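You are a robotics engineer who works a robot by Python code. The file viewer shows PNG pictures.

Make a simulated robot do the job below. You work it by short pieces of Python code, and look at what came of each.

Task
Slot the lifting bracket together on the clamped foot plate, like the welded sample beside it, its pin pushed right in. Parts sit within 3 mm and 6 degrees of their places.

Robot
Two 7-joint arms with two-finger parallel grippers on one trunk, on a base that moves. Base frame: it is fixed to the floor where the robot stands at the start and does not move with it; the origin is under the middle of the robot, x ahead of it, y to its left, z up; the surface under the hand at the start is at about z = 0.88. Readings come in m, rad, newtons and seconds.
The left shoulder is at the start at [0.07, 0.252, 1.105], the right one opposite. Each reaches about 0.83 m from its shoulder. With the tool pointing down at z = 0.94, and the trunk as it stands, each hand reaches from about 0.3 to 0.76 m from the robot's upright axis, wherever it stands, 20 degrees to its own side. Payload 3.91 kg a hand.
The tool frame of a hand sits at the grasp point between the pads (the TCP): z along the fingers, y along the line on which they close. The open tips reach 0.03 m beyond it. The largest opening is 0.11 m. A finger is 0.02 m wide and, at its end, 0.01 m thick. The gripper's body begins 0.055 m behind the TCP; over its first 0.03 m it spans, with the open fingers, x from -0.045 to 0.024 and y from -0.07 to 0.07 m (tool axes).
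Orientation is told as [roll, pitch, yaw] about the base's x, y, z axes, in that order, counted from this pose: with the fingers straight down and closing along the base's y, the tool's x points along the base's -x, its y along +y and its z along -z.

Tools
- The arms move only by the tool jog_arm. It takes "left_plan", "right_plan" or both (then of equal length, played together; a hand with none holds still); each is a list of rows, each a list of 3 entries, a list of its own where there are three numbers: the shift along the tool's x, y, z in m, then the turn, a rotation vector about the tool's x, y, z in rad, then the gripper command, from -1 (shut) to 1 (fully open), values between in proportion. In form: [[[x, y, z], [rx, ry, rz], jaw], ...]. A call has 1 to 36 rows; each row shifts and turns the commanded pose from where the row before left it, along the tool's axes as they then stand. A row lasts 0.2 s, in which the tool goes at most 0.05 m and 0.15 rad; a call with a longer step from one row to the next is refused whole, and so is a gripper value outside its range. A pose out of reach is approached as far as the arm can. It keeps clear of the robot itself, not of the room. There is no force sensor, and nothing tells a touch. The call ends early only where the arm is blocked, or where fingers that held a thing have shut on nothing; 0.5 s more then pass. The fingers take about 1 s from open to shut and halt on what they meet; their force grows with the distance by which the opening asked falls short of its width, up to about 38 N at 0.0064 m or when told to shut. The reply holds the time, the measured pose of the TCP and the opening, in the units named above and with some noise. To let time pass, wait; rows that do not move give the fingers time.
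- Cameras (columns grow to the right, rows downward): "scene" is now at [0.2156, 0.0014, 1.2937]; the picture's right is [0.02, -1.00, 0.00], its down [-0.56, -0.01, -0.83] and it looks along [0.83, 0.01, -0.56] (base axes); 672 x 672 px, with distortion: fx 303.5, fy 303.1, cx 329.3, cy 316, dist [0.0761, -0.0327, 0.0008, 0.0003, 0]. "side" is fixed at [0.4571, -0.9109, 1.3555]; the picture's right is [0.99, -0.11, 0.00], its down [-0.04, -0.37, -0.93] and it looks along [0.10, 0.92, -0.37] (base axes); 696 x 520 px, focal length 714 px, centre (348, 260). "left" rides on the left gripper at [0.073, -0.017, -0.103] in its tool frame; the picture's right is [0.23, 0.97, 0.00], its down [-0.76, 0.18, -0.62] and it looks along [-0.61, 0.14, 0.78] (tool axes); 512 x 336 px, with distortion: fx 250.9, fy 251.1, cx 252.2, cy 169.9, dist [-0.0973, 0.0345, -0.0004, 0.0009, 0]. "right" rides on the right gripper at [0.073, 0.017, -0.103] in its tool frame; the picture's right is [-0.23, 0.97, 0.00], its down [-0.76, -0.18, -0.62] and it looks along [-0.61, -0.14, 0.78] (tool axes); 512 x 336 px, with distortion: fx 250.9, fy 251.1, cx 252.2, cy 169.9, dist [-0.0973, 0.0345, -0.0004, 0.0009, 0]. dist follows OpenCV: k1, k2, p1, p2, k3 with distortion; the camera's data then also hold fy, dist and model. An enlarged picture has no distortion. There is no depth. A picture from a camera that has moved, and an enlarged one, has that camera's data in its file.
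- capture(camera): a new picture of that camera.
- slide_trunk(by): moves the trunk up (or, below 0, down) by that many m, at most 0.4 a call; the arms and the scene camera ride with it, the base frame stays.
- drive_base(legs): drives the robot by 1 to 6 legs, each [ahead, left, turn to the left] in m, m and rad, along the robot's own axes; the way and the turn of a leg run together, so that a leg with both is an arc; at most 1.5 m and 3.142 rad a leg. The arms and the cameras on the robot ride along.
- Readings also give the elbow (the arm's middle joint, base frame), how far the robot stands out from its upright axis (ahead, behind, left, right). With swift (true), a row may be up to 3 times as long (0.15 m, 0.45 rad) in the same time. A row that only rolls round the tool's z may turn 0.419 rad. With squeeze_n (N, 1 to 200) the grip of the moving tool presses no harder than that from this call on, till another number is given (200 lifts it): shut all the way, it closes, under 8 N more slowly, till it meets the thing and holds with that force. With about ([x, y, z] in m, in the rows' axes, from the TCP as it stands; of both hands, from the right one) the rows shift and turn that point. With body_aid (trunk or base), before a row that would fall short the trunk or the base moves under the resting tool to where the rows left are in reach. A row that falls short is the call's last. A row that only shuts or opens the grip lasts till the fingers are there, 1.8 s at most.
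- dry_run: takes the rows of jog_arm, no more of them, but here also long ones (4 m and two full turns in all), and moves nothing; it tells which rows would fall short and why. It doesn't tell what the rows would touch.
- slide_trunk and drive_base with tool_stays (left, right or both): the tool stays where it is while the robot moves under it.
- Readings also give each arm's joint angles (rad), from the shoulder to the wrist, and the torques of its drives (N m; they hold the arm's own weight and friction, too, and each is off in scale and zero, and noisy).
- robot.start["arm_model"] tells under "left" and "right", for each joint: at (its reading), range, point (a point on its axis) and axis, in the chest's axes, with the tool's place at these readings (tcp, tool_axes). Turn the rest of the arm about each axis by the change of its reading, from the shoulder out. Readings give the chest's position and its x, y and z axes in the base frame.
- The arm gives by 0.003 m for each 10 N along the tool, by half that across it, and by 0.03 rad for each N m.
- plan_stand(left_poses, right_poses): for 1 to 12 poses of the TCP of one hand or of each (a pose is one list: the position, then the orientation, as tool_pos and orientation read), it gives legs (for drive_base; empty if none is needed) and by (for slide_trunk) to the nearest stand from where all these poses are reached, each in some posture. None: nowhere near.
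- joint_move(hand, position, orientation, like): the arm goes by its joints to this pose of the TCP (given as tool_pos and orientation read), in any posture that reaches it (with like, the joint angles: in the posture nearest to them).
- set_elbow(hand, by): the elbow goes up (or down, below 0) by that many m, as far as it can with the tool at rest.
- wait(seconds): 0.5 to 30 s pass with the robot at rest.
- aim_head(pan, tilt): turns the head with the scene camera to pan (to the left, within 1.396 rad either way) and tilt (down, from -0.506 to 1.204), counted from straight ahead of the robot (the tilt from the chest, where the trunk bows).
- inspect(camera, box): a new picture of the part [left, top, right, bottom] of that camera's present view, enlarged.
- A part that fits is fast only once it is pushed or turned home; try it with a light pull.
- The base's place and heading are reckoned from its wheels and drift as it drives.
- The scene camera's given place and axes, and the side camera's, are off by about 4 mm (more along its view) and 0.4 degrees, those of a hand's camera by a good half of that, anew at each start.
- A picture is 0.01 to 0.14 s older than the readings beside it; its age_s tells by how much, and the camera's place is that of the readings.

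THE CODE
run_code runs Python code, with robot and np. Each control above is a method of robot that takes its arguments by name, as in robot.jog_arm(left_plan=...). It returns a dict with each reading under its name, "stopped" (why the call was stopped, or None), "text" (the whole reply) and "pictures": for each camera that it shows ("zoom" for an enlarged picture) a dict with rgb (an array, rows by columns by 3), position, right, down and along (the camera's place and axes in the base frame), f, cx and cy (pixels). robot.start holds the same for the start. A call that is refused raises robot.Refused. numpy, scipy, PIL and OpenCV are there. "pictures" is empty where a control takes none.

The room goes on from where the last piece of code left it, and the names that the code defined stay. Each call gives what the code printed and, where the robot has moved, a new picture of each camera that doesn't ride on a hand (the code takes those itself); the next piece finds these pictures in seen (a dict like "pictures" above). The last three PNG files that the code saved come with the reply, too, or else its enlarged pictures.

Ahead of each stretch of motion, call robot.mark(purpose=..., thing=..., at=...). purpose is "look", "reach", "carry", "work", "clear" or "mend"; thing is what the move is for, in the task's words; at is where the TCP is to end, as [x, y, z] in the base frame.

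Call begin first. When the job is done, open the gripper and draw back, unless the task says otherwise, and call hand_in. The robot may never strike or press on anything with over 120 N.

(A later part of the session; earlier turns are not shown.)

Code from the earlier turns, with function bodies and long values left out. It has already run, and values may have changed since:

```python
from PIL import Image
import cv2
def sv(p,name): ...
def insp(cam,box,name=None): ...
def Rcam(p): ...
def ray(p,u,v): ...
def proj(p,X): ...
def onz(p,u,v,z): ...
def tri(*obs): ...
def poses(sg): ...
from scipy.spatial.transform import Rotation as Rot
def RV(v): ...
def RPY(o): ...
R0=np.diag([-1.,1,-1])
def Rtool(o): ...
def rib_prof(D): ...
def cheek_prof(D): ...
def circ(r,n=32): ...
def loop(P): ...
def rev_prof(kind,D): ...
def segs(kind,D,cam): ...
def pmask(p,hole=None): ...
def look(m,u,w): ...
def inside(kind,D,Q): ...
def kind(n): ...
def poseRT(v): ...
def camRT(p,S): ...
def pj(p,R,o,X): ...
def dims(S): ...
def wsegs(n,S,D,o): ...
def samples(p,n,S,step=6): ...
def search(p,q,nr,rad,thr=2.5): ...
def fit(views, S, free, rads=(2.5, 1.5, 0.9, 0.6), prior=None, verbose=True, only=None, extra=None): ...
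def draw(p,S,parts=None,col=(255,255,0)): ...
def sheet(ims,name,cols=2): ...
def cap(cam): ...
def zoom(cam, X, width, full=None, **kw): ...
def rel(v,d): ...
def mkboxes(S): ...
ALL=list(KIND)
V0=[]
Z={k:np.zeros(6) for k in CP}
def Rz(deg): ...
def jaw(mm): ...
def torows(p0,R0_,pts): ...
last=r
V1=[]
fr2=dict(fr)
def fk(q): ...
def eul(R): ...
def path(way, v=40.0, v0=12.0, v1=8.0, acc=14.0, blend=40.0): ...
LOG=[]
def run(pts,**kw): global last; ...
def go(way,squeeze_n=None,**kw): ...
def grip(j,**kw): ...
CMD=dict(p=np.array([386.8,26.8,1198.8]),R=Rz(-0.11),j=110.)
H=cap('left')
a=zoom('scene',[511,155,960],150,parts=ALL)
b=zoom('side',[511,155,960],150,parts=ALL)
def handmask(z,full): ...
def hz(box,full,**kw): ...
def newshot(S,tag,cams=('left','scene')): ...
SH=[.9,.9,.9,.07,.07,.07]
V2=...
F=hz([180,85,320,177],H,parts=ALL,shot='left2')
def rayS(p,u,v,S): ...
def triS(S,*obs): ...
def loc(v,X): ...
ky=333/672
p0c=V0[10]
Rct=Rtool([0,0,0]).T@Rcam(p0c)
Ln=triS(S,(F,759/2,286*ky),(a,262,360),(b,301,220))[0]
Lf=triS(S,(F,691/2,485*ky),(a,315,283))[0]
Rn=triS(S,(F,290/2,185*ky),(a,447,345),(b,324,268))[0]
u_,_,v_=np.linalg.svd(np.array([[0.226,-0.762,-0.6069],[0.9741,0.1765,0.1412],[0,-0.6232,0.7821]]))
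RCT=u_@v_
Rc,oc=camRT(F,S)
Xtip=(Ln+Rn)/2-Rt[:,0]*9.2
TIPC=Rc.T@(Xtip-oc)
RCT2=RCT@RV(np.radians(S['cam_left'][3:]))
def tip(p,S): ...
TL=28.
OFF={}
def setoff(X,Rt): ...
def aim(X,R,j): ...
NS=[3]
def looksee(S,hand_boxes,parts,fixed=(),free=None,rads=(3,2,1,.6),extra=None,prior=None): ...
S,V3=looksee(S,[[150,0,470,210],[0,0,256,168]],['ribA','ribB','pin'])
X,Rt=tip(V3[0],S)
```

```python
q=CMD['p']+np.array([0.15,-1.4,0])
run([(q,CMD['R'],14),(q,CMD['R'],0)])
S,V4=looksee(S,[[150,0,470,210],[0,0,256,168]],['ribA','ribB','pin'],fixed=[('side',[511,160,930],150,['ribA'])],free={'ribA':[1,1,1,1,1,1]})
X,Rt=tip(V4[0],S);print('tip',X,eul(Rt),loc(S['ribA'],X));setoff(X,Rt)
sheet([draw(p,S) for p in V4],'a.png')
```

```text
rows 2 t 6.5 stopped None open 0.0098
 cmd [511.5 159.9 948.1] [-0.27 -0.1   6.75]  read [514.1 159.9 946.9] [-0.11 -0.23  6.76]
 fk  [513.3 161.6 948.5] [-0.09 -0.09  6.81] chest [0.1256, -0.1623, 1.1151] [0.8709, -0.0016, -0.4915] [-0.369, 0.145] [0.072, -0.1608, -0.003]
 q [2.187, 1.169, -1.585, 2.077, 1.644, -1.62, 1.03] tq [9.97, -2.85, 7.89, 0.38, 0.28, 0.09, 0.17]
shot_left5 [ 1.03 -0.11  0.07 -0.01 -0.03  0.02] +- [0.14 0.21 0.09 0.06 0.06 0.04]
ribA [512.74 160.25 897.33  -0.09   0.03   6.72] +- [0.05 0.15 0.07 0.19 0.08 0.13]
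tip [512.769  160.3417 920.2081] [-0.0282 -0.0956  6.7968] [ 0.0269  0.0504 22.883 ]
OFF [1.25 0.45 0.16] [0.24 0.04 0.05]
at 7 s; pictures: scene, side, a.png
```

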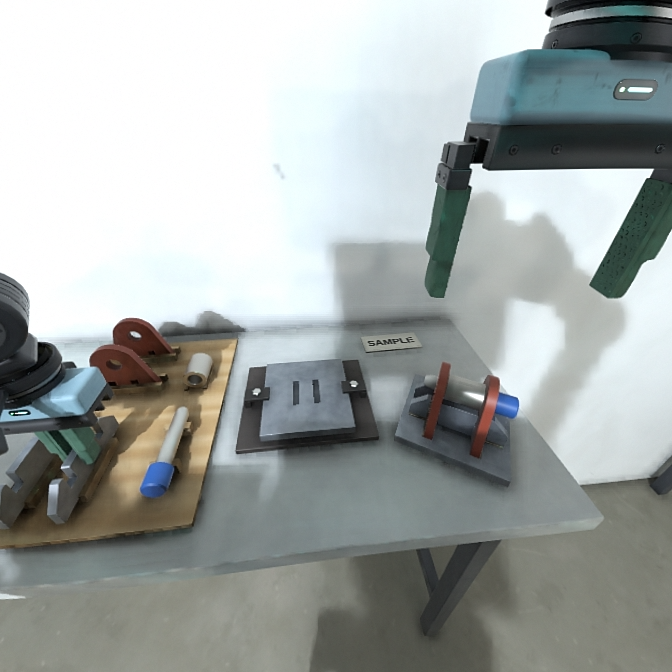

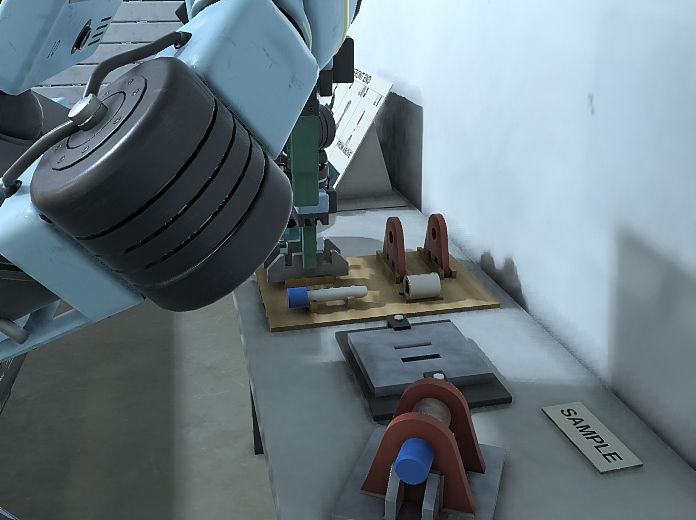

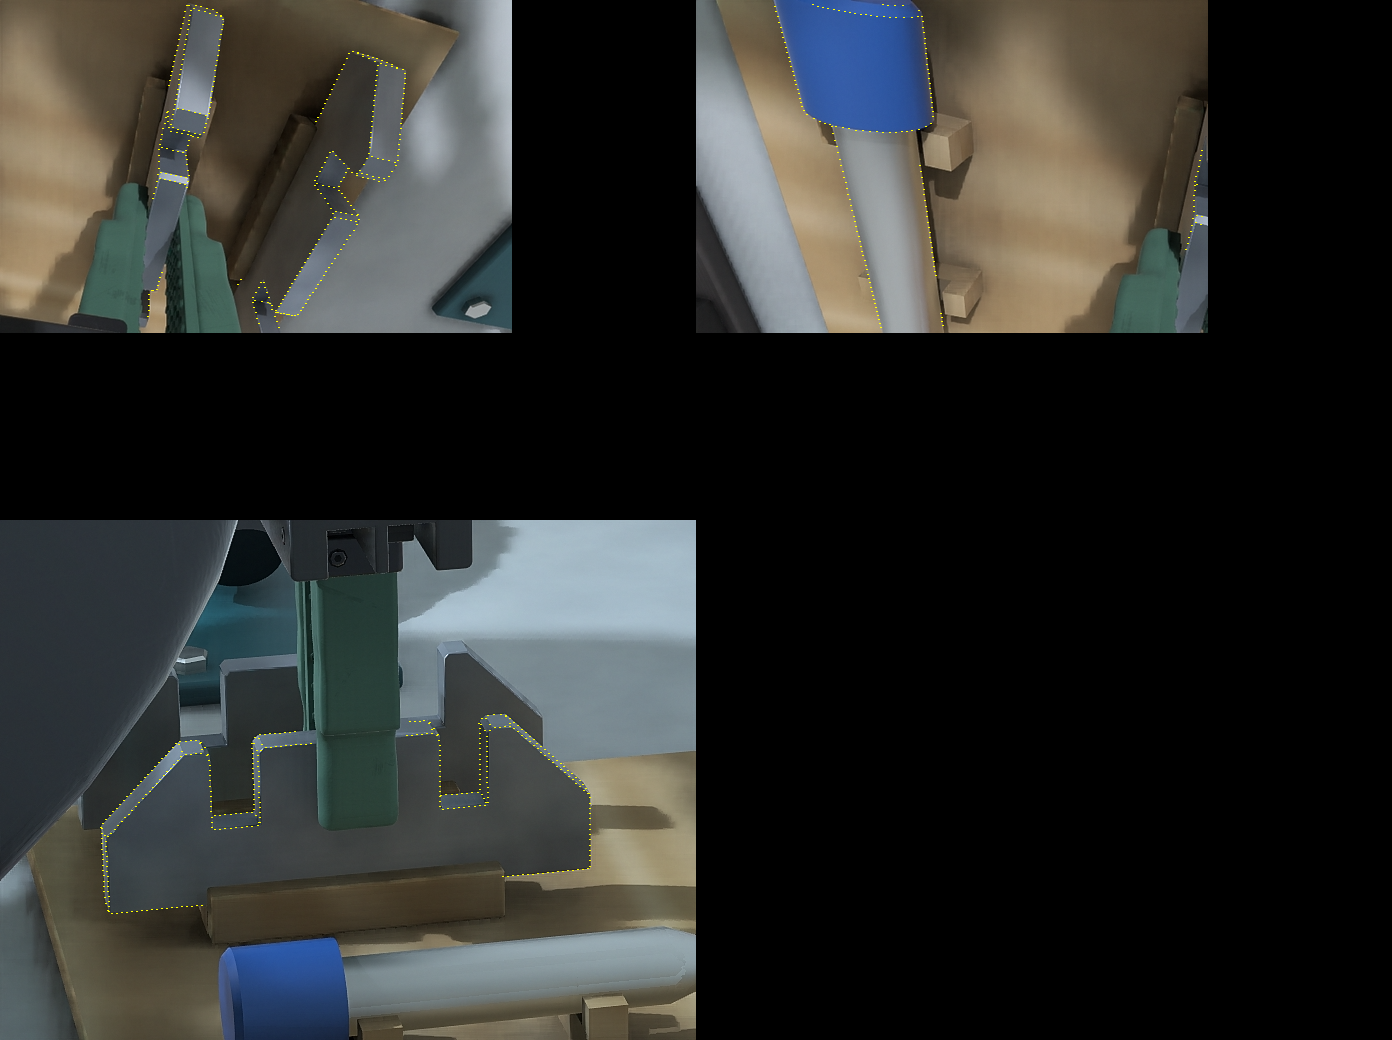

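```python
HELD={}
def sethold(n,X,Rt):
    R,t=poseRT(S[n]);HELD.update(n=n,R=Rt.T@R,t=Rt.T@(t-X));print('in hand',HELD['t'].round(2),Rot.from_matrix(R0@HELD['R']).as_euler('xyz',degrees=True).round(2))
def aimpart(v,j=0):
    R,t=poseRT(v);Rt=R@HELD['R'].T;return aim(t-Rt@HELD['t'],Rt,j)
def guess():
    Rt=OFF['R']@CMD['R'];X=CMD['p']+OFF['p']+Rt[:,2]*TL
    return np.r_[X+Rt@HELD['t'],Rot.from_matrix(Rt@HELD['R']).as_euler('xyz',degrees=True)]
def inplate(v):
    Rp,tp=poseRT(S['plate']);R,t=poseRT(v);return np.r_[Rp.T@(t-tp),Rot.from_matrix(Rp.T@R).as_euler('xyz',degrees=True)].round(2)
def PL(x,y,z): return rel(S['plate'],[x,y,z])
def up(d,j=None): return (CMD['p']+[0,0,d],CMD['R'],CMD['j'] if j is None else j)
MAP={k:v.copy() for k,v in S.items()}
sethold('ribA',X,Rt);S['rtd'][0]=8.6;sY=S['sY'][0]
robot.mark(purpose='carry',thing='first rib',at=(aimpart(PL(0,sY,0))[0]/1000).round(4).tolist())
go([up(62),aimpart(PL(0,sY,58)),aimpart(PL(0,sY,14))],blend=35)
S['ribA']=guess()
S,V5=looksee(S,[[130,0,400,177],[0,0,512,336]],['ribA','plate'],fixed=[('side',PL(0,0,20)[:3],190,None),('scene',PL(0,0,15)[:3],190,None)],free={'ribA':[3,3,3,1,1,1]})
X,Rt=tip(V5[0],S);print('tip',X,eul(Rt));setoff(X,Rt);sethold('ribA',X,Rt);print(inplate(S['ribA']))
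sheet([draw(p,S) for p in V5],'a.png')
```

```text
in hand [ 0.08 -0.07 22.88] [-0.06  0.13 -0.08]
rows 13 t 8.7 stopped stopped in row 9 (left hand): the held thing left the tool; the commanded pose is now the measured one open 0.0004
 cmd [631.7 -95.9 969.4] [-0.19 -0.13  6.59]  read [ 603.3  -36.6 1014.6] [-0.23 -0.23  6.76]
 fk  [ 604.2  -34.1 1012.6] [-0.25 -0.05  6.81] chest [0.1246, -0.1607, 1.1157] [0.8721, -0.0018, -0.4893] [-0.371, 0.144] [0.072, -0.1608, -0.003]
 q [2.26, 0.51, -1.525, 1.613, 1.731, -1.691, 1.237] tq [15.18, -0.98, 8.68, 0.02, 0.09, 0.06, 0.15]
t: 8.7
left_tool_pos: [0.6033, -0.0366, 1.0146]
left_orientation: [-0.004, -0.004, 0.118]
left_gripper_width: 0.0004
left_joint angles: [2.26, 0.51, -1.525, 1.613, 1.731, -1.691, 1.237]
left_joint torques: [15.18, -0.98, 8.68, 0.02, 0.09, 0.06, 0.15]
left_elbow: [0.4434, 0.2233, 1.1625]
right_tool_pos: [0.4836, -0.2919, 1.2104]
right_orientation: [0.0, 0.0, -0.002]
right_gripper_width: 0.1099
right_joint angles: [2.573, 0.518, -1.274, 1.702, -1.028, 2.007, -1.768]
right_joint torques: [13.74, 0.06, 4.73, -2.62, 0.13, -0.16, -0.06]
right_elbow: [0.4059, -0.555, 1.2568]
left joints allow a turn about the tool's z of: [4.189, -1.745]
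trunk travel left (down, up): [-0.371, 0.144]
robot x, y, heading: [0.072, -0.1608, -0.003]
stands out: [0.579, 0.301, 0.455, 0.464]
chest position: [0.1246, -0.1607, 1.1157]
chest axes: [[0.8721, -0.0018, -0.4893], [0.0017, 1.0, -0.0005], [0.4893, -0.0004, 0.8721]]
head pan, tilt: [0.017, 0.593]
stopped in row 9 (left hand): the held thing left the tool; the commanded pose is now the measured one
shot_left6 [ 0.47  0.08 -0.22  0.   -0.01 -0.01] +- [0.26 0.26 0.3  0.06 0.06 0.06]
shot_scene6 [ 0.   -0.26 -0.19  0.   -0.04 -0.01] +- [0.26 0.45 0.41 0.05 0.04 0.04]
ribA [633.12 -95.12 918.56   1.38   1.35   8.6 ] +- [0.15 0.16 0.1  0.26 0.15 0.16]
tip [602.3512 -34.9373 986.2964] [-0.191  -0.1098  6.8737]
OFF [-29.43  61.08  44.87] [-0.01  0.02  0.29]
in hand [-23.22 -63.2   67.99] [1.58 1.46 1.73]
[ 0.16 17.31 13.86  1.38  1.35  2.04]
at 9 s; pictures: scene, side, a.png
```

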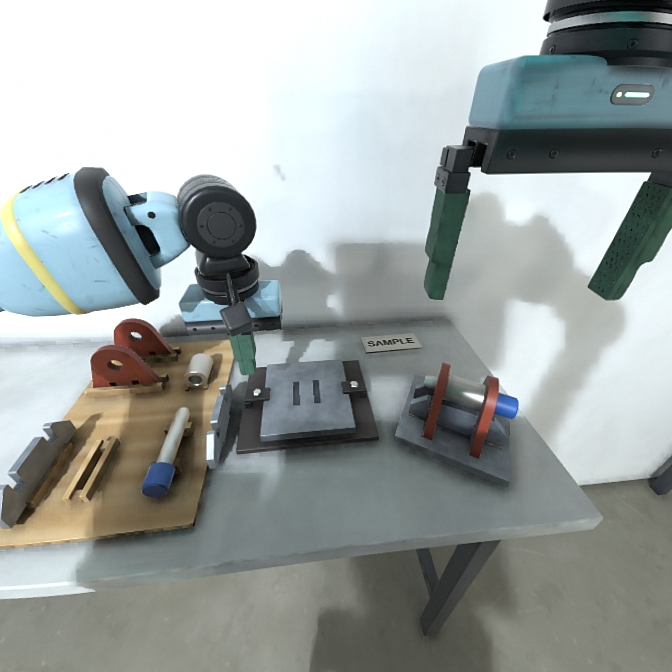

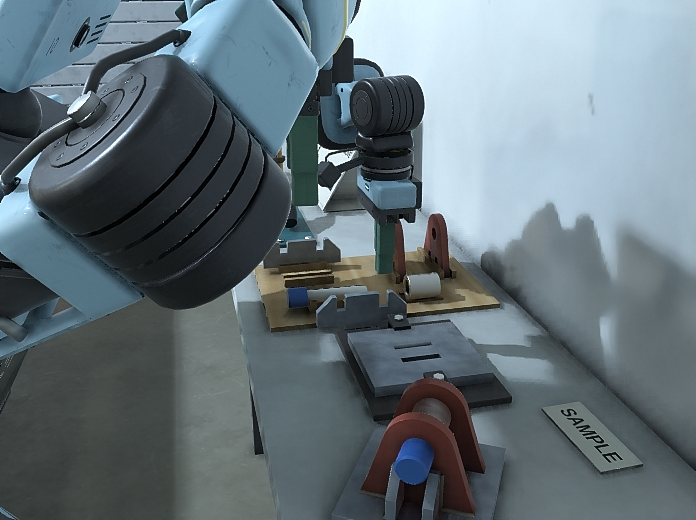

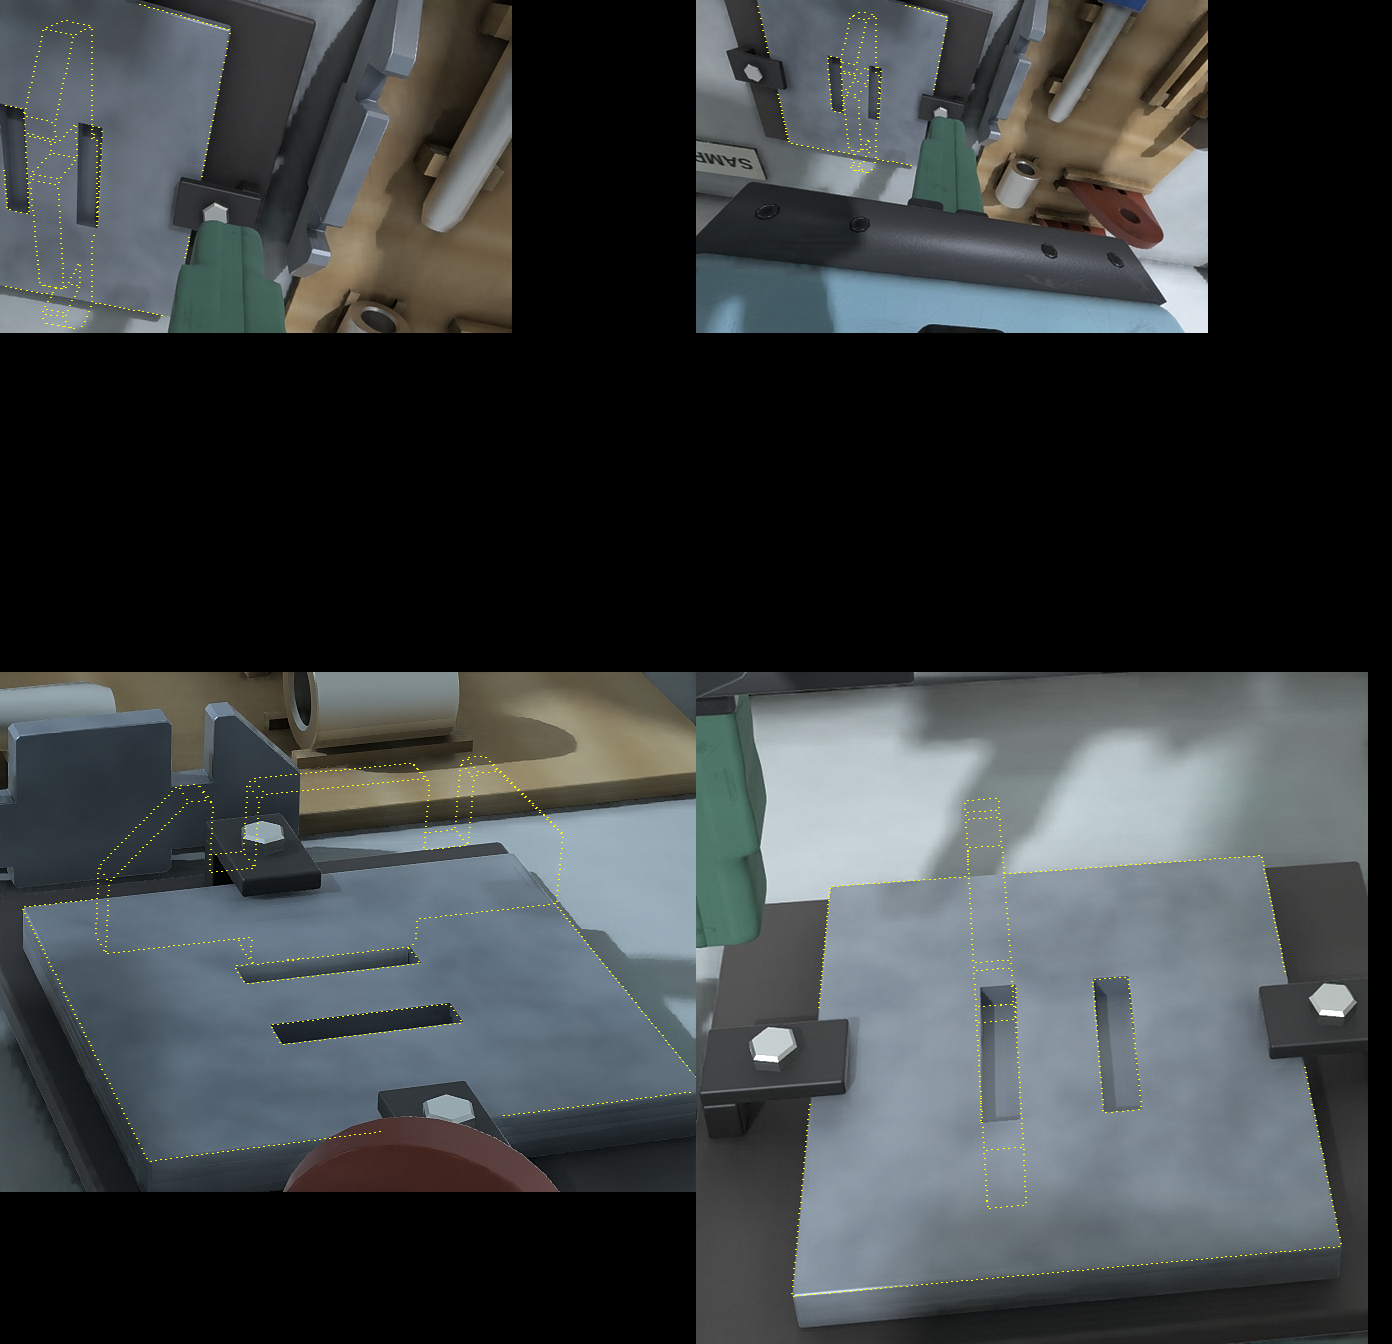

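```python
print([ (round(c['j'],2),r_['left_gripper_width']) for c,r_ in LOG])
sc=seen['scene'];sd=seen['side'];sc['cam']='scene';sd['cam']='side';sc['shot']='scene6'
n1=triS(S,(sc,214,466),(sd,318,327));n2=triS(S,(sc,229,385),(sd,396,294));print(n1,n2)
a=zoom('scene',[570,5,910],170,shot='scene6',parts=ALL);b=zoom('side',[570,5,910],170,parts=ALL);H=cap('left');c=hz([200,0,440,158],H,shot='left6',parts=ALL)
sheet([a['rgb'],b['rgb'],c['rgb']],'a.png')
Image.fromarray(V4[0]['rgb'][120:333,40:300]).resize((1040,852),Image.BICUBIC).save('b.png')
```

```text
[(36.0, 0.0365), (24.0, 0.0253), (0, 0.0098), (0.0, 0.0004)]
(array([517.765 ,   5.9082, 887.8853]), [1.44, 1.44]) (array([628.8042,  11.0951, 929.4414]), [0.88, 0.88])
at 9 s; pictures: a.png, b.png
```

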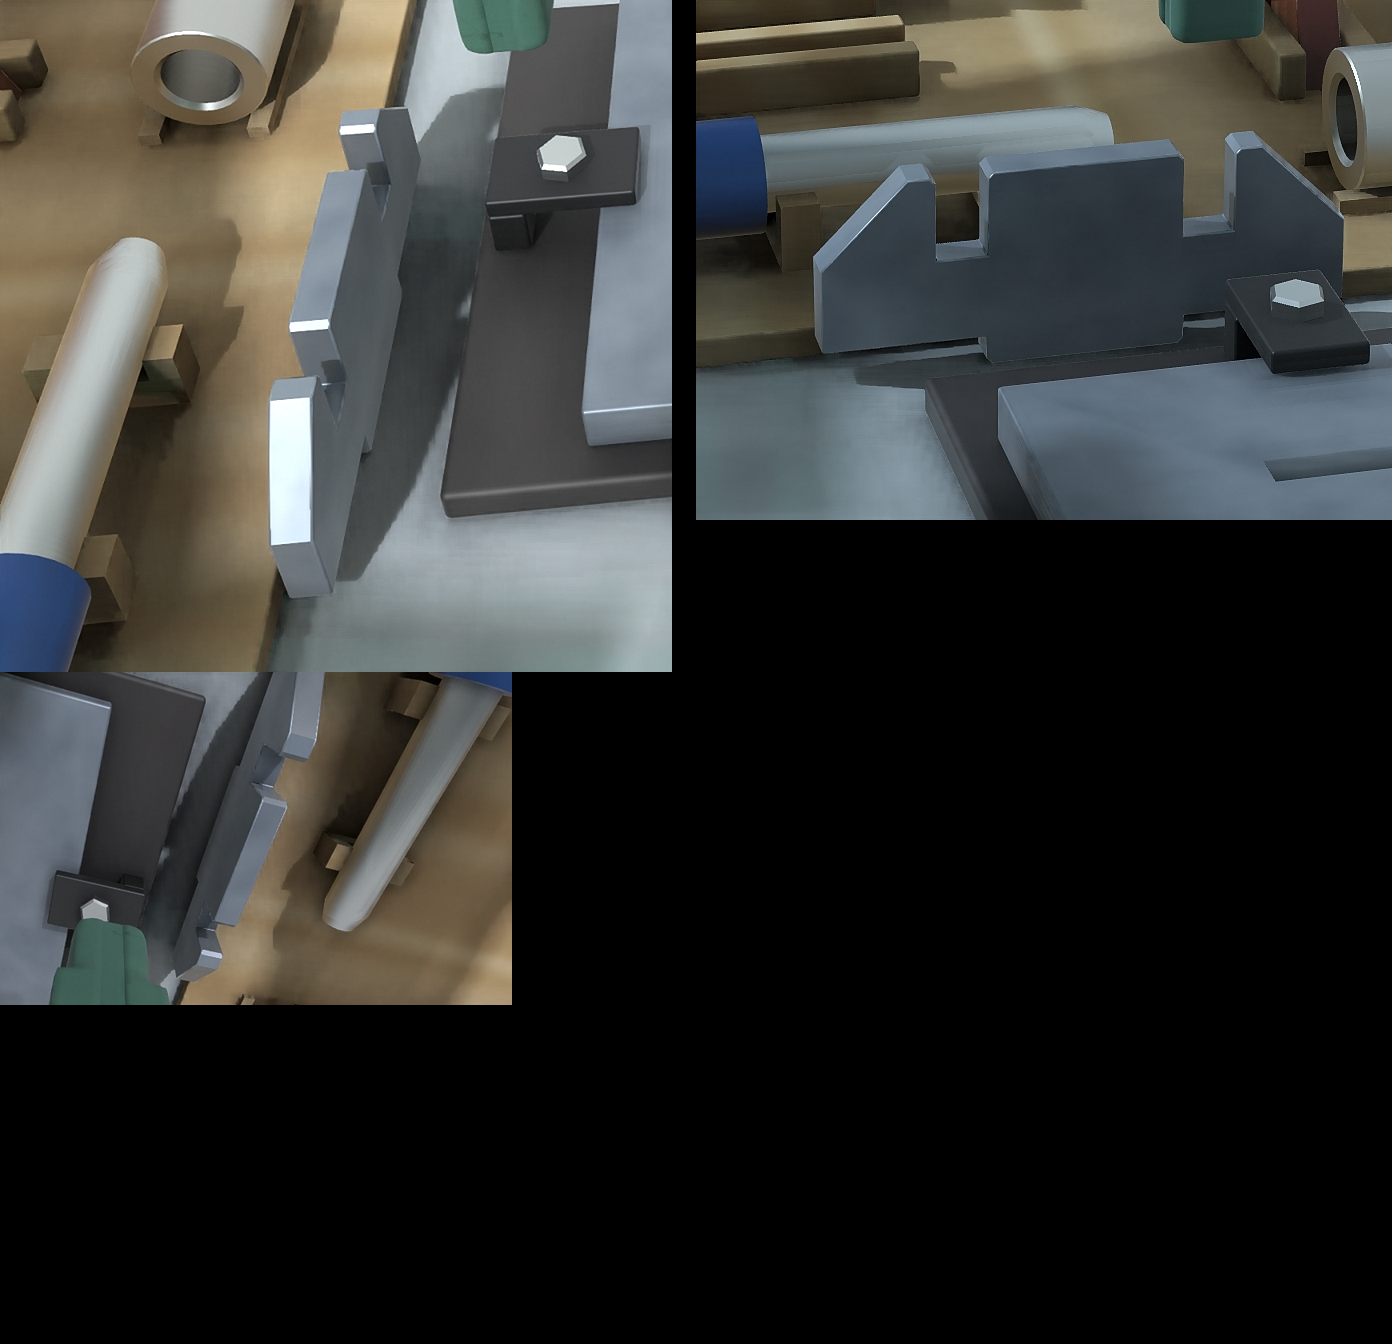

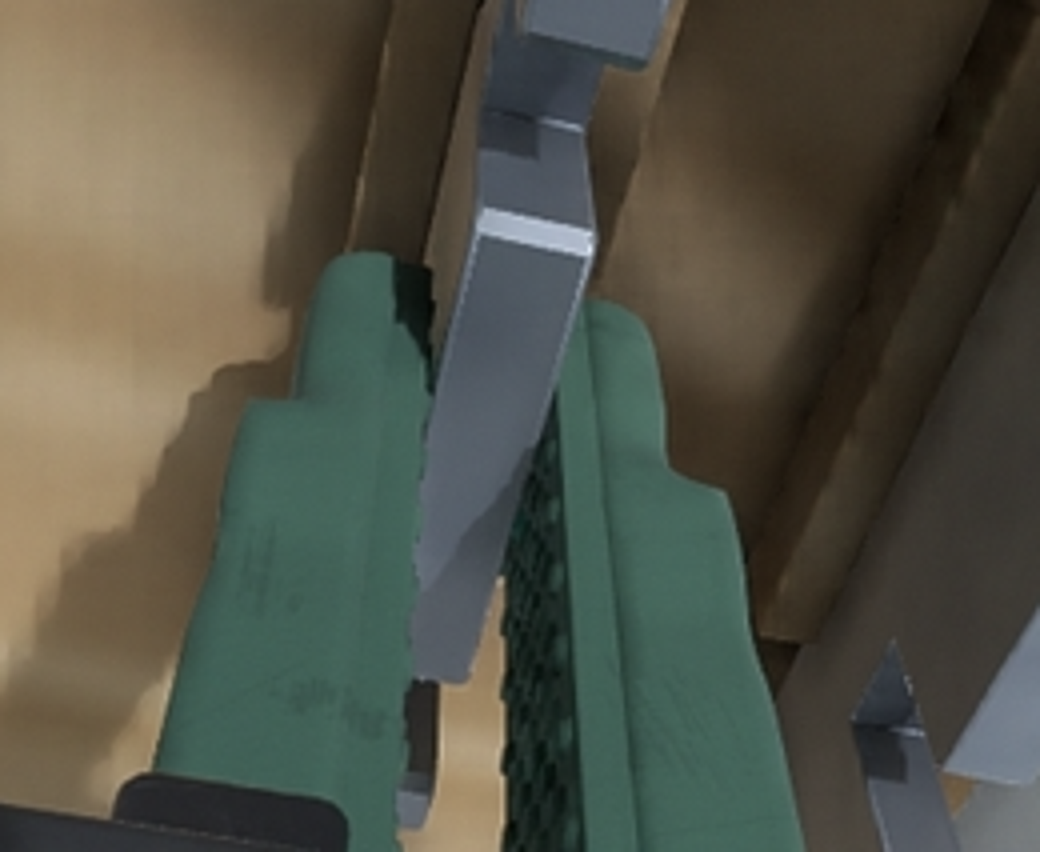

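```python
A1=triS(S,(a,311,542),(b,824-696,269));A2=triS(S,(a,328,320),(b,991-696,171));A3=triS(S,(a,364,171),(b,1177-696,153));A4=triS(S,(a,408,109),(b,1343-696,216));print(A1,A2,A3,A4)
d=A4[0]-A1[0];yw=np.degrees(np.arctan2(d[1],d[0]))
S['ribA']=rel(np.r_[(A2[0]+A3[0])/2,0,0,yw],[0,4.85,-43.6]);print(S['ribA'])
V6=[a,b,c]+V5
for p in V6: p['parts']=ALL
S=fit(V6,S,{'ribA':[2,2,2,1,1,2],'pin':[1,1,1,0,1,1],'tube':[1,1,1,0,1,1],'shot_left6':SH,'shot_scene6':SH,'rtl':1,'rtd':1,'rtc':1},prior=Z,rads=(2,1.2,.8,.6))
print(MAP['pin'],MAP['tube'])
X,Rt=tip(c,S);print('tip',X,eul(Rt))
sheet([draw(p,S) for p in V6[:3]],'a.png')
```

```text
(array([515.9859,   1.4783, 910.7289]), [0.68, 0.68]) (array([557.6109,   6.0939, 932.828 ]), [0.02, 0.02]) (array([603.6602,  11.2702, 932.64  ]), [0.12, 0.12]) (array([645.9558,  15.5355, 911.0692]), [0.41, 0.41])
[580.114   13.5039 889.134    0.       0.       6.173 ]
ribA [580.63  13.2  888.63   0.09   0.     6.55] +- [0.04 0.07 0.05 0.08 0.05 0.05]
pin [503.97  62.51 908.87   0.    -0.02   6.65] +- [0.08 0.14 0.1  0.   0.1  0.09]
tube [682.93  83.32 908.01   0.    -0.05   6.65] +- [0.07 0.15 0.15 0.   0.2  0.18]
shot_left6 [ 0.57  0.25 -0.34 -0.01 -0.   -0.09] +- [0.2  0.2  0.14 0.05 0.05 0.03]
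shot_scene6 [ 0.14 -0.21 -0.37 -0.01 -0.04  0.  ] +- [0.23 0.36 0.31 0.03 0.03 0.03]
{'rtl': 24.96, 'rtd': 7.57, 'rtc': 1.35}
[504.0093  62.6447 908.841    0.      -0.0075   6.5902] [682.9512  83.3247 907.9578   0.       0.0203   6.5755]
tip [602.4808 -34.8935 986.1625] [-0.2007 -0.1059  6.7885]
at 9 s; pictures: a.png
```

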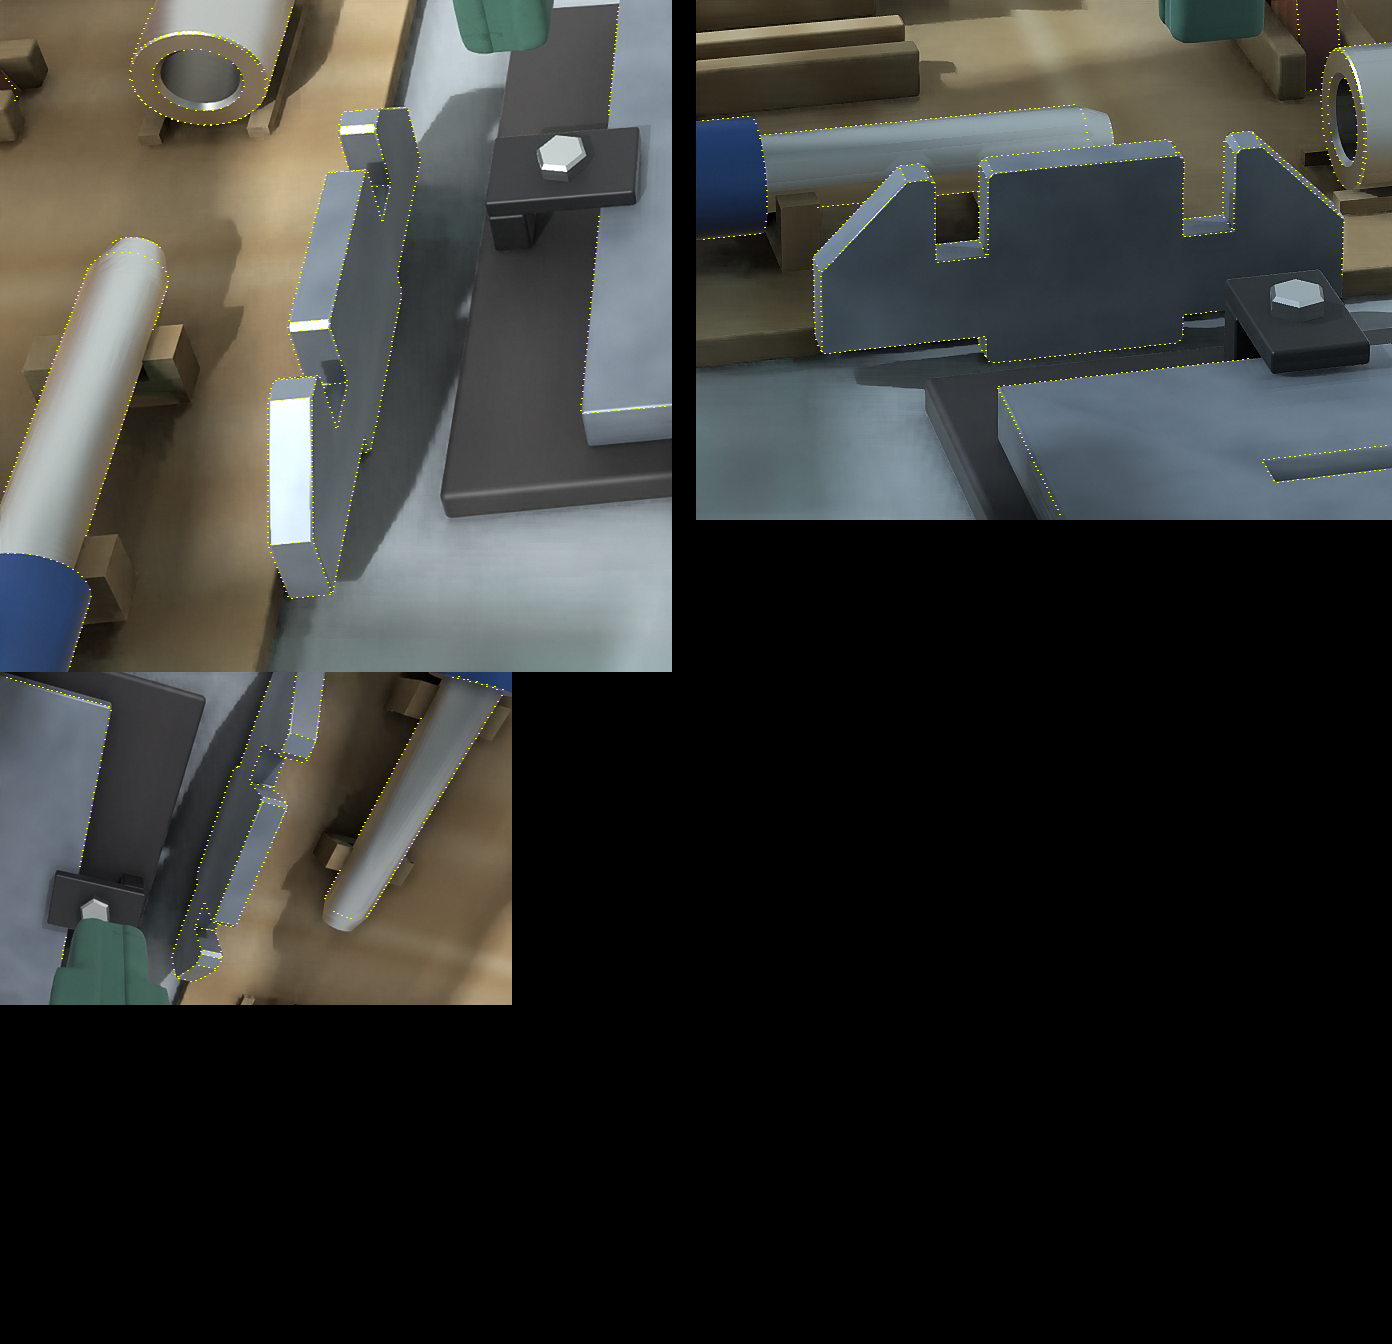

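```python
CMD.update(p=X-Rt[:,2]*TL,R=Rt,j=0.);setoff(X,Rt)
g=rel(S['ribA'],[0,0,9])[:3]
robot.mark(purpose='mend',thing='first rib',at=(aim(g,Rz(6.55),0)[0]/1000).round(4).tolist())
CMD['j']=30.
r=go([aim(g+[0,0,68],Rz(6.55),34),aim(g,Rz(6.55),28)],v=28,blend=18)
S,V7=looksee(S,[[130,0,450,210],[0,0,512,336]],['ribA','plate','pin','tube'])
X,Rt=tip(V7[0],S);print('tip',X,eul(Rt),loc(S['ribA'],X));setoff(X,Rt)
sheet([draw(p,S) for p in V7],'a.png')
```

```text
OFF [0. 0. 0.] [0. 0. 0.]
rows 7 t 10.7 stopped None open 0.0269
 cmd [580.6  13.2 925.6] [-0.    0.    6.55]  read [581.   12.4 924. ] [0.11 0.06 6.7 ]
 fk  [580.8  14.3 923.9] [0.17 0.2  6.82] chest [0.1251, -0.1618, 1.1152] [0.8712, -0.0016, -0.4908] [-0.371, 0.144] [0.072, -0.1608, -0.003]
 q [2.126, 0.682, -1.599, 1.803, 1.604, -1.566, 1.241] tq [14.43, -1.01, 8.61, 0.62, 0.21, -0.05, 0.11]
shot_left7 [ 0.82 -0.3   0.61  0.08  0.02  0.04] +- [0.12 0.12 0.1  0.05 0.06 0.04]
tip [580.1675  13.2783 896.6768] [0.17   0.0072 6.8034] [-0.4545  0.1442  8.049 ]
OFF [-0.45  0.01 -0.95] [0.17 0.03 0.25]
at 11 s; pictures: scene, side, a.png
```

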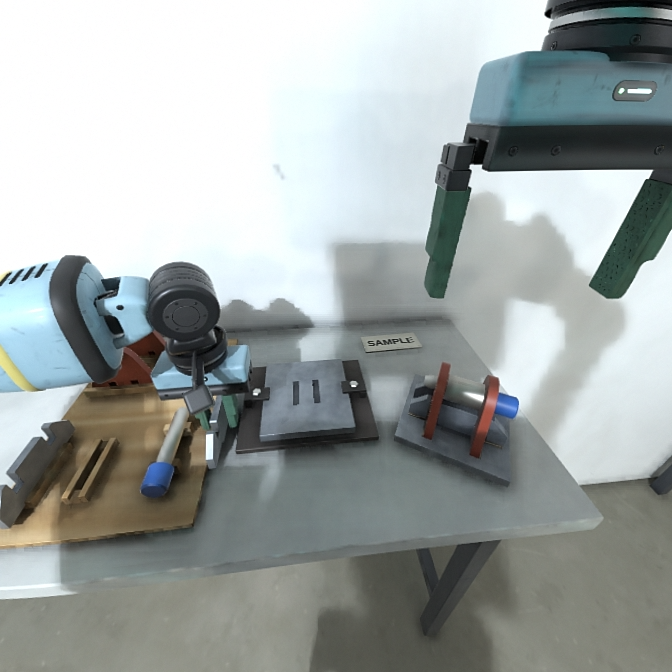

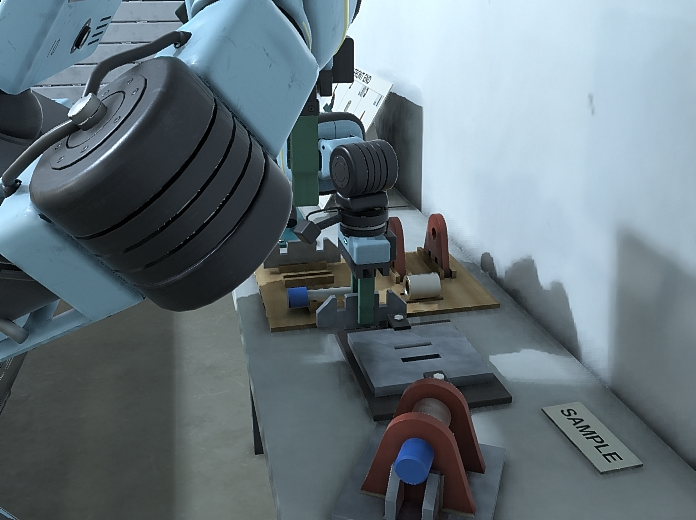

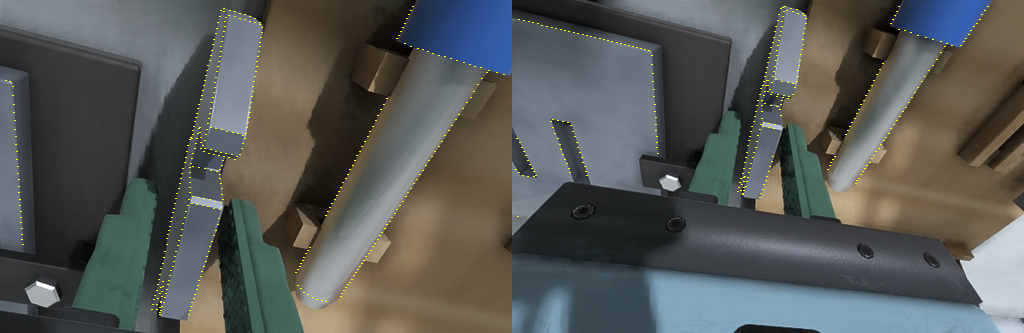

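```python
run([(CMD['p'],CMD['R'],0)]*2)
sethold('ribA',X,Rt)
r=go([up(12)],v=12)
S['ribA']=guess()
S,V8=looksee(S,[[130,0,400,177],[0,0,512,336]],['ribA','plate','pin'],fixed=[('side',S['ribA'][:3]+[0,0,20],170,['ribA','plate'])],free={'ribA':[3,3,3,1,1,1]})
X,Rt=tip(V8[0],S);print('tip',X,eul(Rt));setoff(X,Rt);sethold('ribA',X,Rt)
sheet([draw(p,S) for p in V8],'a.png')
```

```text
rows 2 t 11.5 stopped None open 0.0098
 cmd [580.6  13.2 925.6] [-0.    0.    6.55]  read [581.1  12.4 924.1] [0.11 0.06 6.65]
 fk  [580.8  14.3 923.9] [0.17 0.2  6.7 ] chest [0.1252, -0.1618, 1.1152] [0.8712, -0.0016, -0.4909] [-0.371, 0.144] [0.072, -0.1608, -0.003]
 q [2.126, 0.682, -1.599, 1.803, 1.604, -1.566, 1.239] tq [13.63, -0.54, 8.57, 0.41, 0.19, -0.06, 0.13]
in hand [-0.45 -0.16  8.05] [-0.08 -0.01 -0.25]
rows 2 t 12.3 stopped None open 0.0098
 cmd [580.6  13.2 937.6] [-0.    0.    6.55]  read [579.9  12.2 937. ] [0.11 0.06 6.7 ]
 fk  [580.7  13.6 937.5] [0.11 0.07 6.72] chest [0.1254, -0.1618, 1.1152] [0.8711, -0.0016, -0.4911] [-0.371, 0.144] [0.072, -0.1609, -0.003]
 q [2.145, 0.681, -1.583, 1.803, 1.623, -1.588, 1.241] tq [15.38, -0.6, 9.98, 0.25, 0.19, -0.09, 0.07]
shot_left8 [ 1.54  0.67 -0.1   0.03 -0.02 -0.01] +- [0.13 0.18 0.11 0.06 0.06 0.04]
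ribA [580.52  12.9  901.68   0.14   0.03   6.67] +- [0.04 0.13 0.07 0.15 0.07 0.12]
tip [580.0978  12.9671 909.7019] [0.1387 0.1333 6.8272]
OFF [-0.47 -0.28  0.07] [0.12 0.15 0.28]
in hand [-0.43 -0.13  8.02] [ 0.   -0.1  -0.15]
at 12 s; pictures: scene, side, a.png
```

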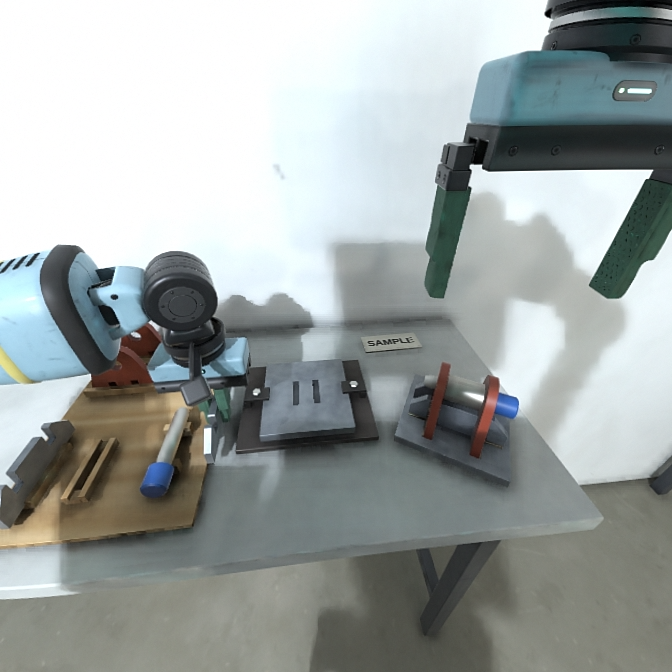

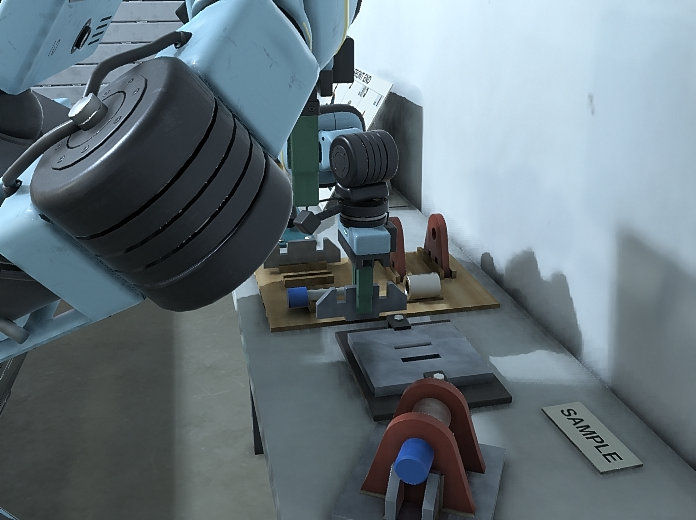

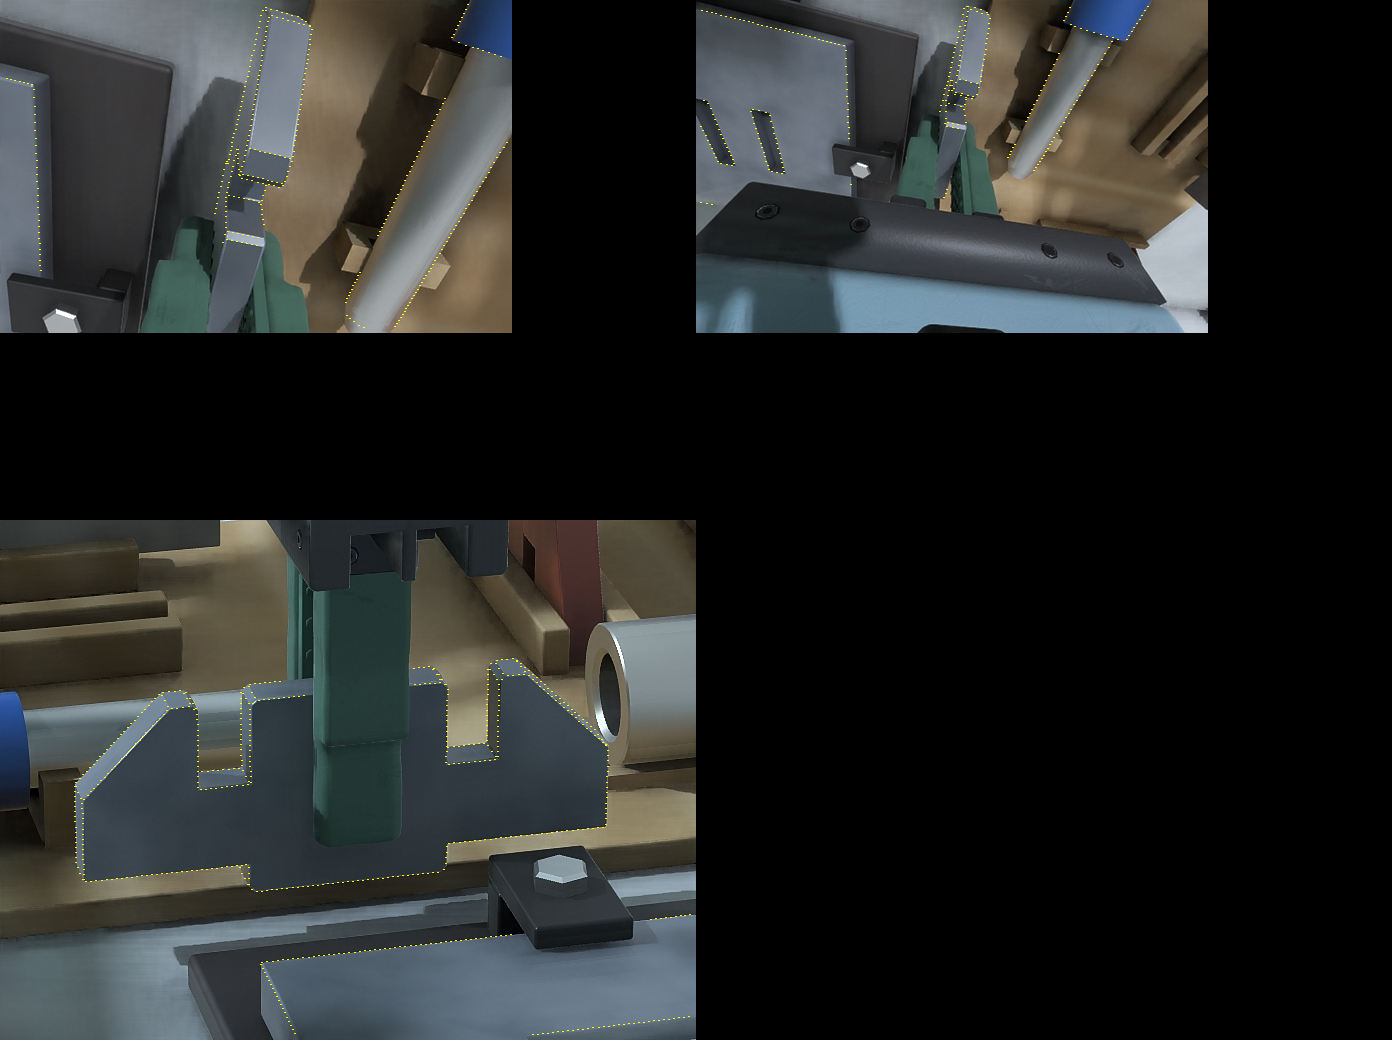

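```python
print('bolt',triS(S,(a,561,152),(b,1297-696,291)))
robot.mark(purpose='carry',thing='first rib',at=(aimpart(PL(0,sY,0))[0]/1000).round(4).tolist())
r=go([up(38),aimpart(PL(0,sY,35)),aimpart(PL(0,sY,13))],blend=20,v=28)
def hovercheck(n,parts,cz=20,hb=[[130,0,400,177],[0,0,512,336]],cx=0,w=190,sig=[3,3,3,1,1,1],rads=(3,2,1,.6)):
    global S,VV
    S[n]=guess()
    S,VV=looksee(S,hb,parts,fixed=[('side',PL(cx,0,cz)[:3],w,None),('scene',PL(cx,0,cz-5)[:3],w,None)],free={n:sig},rads=rads)
    X,Rt=tip(VV[0],S);print('tip',X,eul(Rt));setoff(X,Rt);sethold(n,X,Rt);print('in plate frame',inplate(S[n]))
    sheet([draw(p,S) for p in VV[-2:]],'a.png');sheet([draw(p,S) for p in VV[:-2]],'b.png')
if not r['stopped']: hovercheck('ribA',['ribA','plate'])
```

```text
bolt (array([625.68 , -32.905, 915.77 ]), [0.09, 0.09])
rows 8 t 14.4 stopped None open 0.0098
 cmd [633.1 -95.1 953.6] [-0.14 -0.03  6.43]  read [633.7 -96.4 953.2] [0.11 0.06 6.7 ]
 fk  [633.5 -94.3 952.8] [0.04 0.18 6.74] chest [0.1253, -0.1618, 1.1156] [0.8714, -0.0016, -0.4905] [-0.371, 0.144] [0.072, -0.1608, -0.003]
 q [2.155, 0.316, -1.562, 1.415, 1.635, -1.614, 1.22] tq [18.62, -0.31, 9.84, 0.41, 0.24, -0.12, 0.14]
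shot_left9 [ 1.58  1.57 -0.74 -0.01 -0.01 -0.02] +- [0.14 0.16 0.15 0.06 0.06 0.05]
shot_scene9 [ 0.41 -0.47 -0.16  0.03  0.01  0.02] +- [0.27 0.42 0.38 0.05 0.04 0.04]
ribA [633.48 -94.53 917.94   0.15  -0.02   6.63] +- [0.05 0.09 0.06 0.12 0.06 0.08]
tip [632.8881 -94.4855 926.2516] [0.2171 0.1543 6.8027]
OFF [-0.11  0.54  0.61] [0.33 0.22 0.37]
in hand [-0.6  -0.15  8.31] [-0.07 -0.18 -0.17]
in plate frame [ 0.58 17.85 13.25  0.15 -0.02  0.08]
at 14 s; pictures: scene, side, a.png, b.png
```

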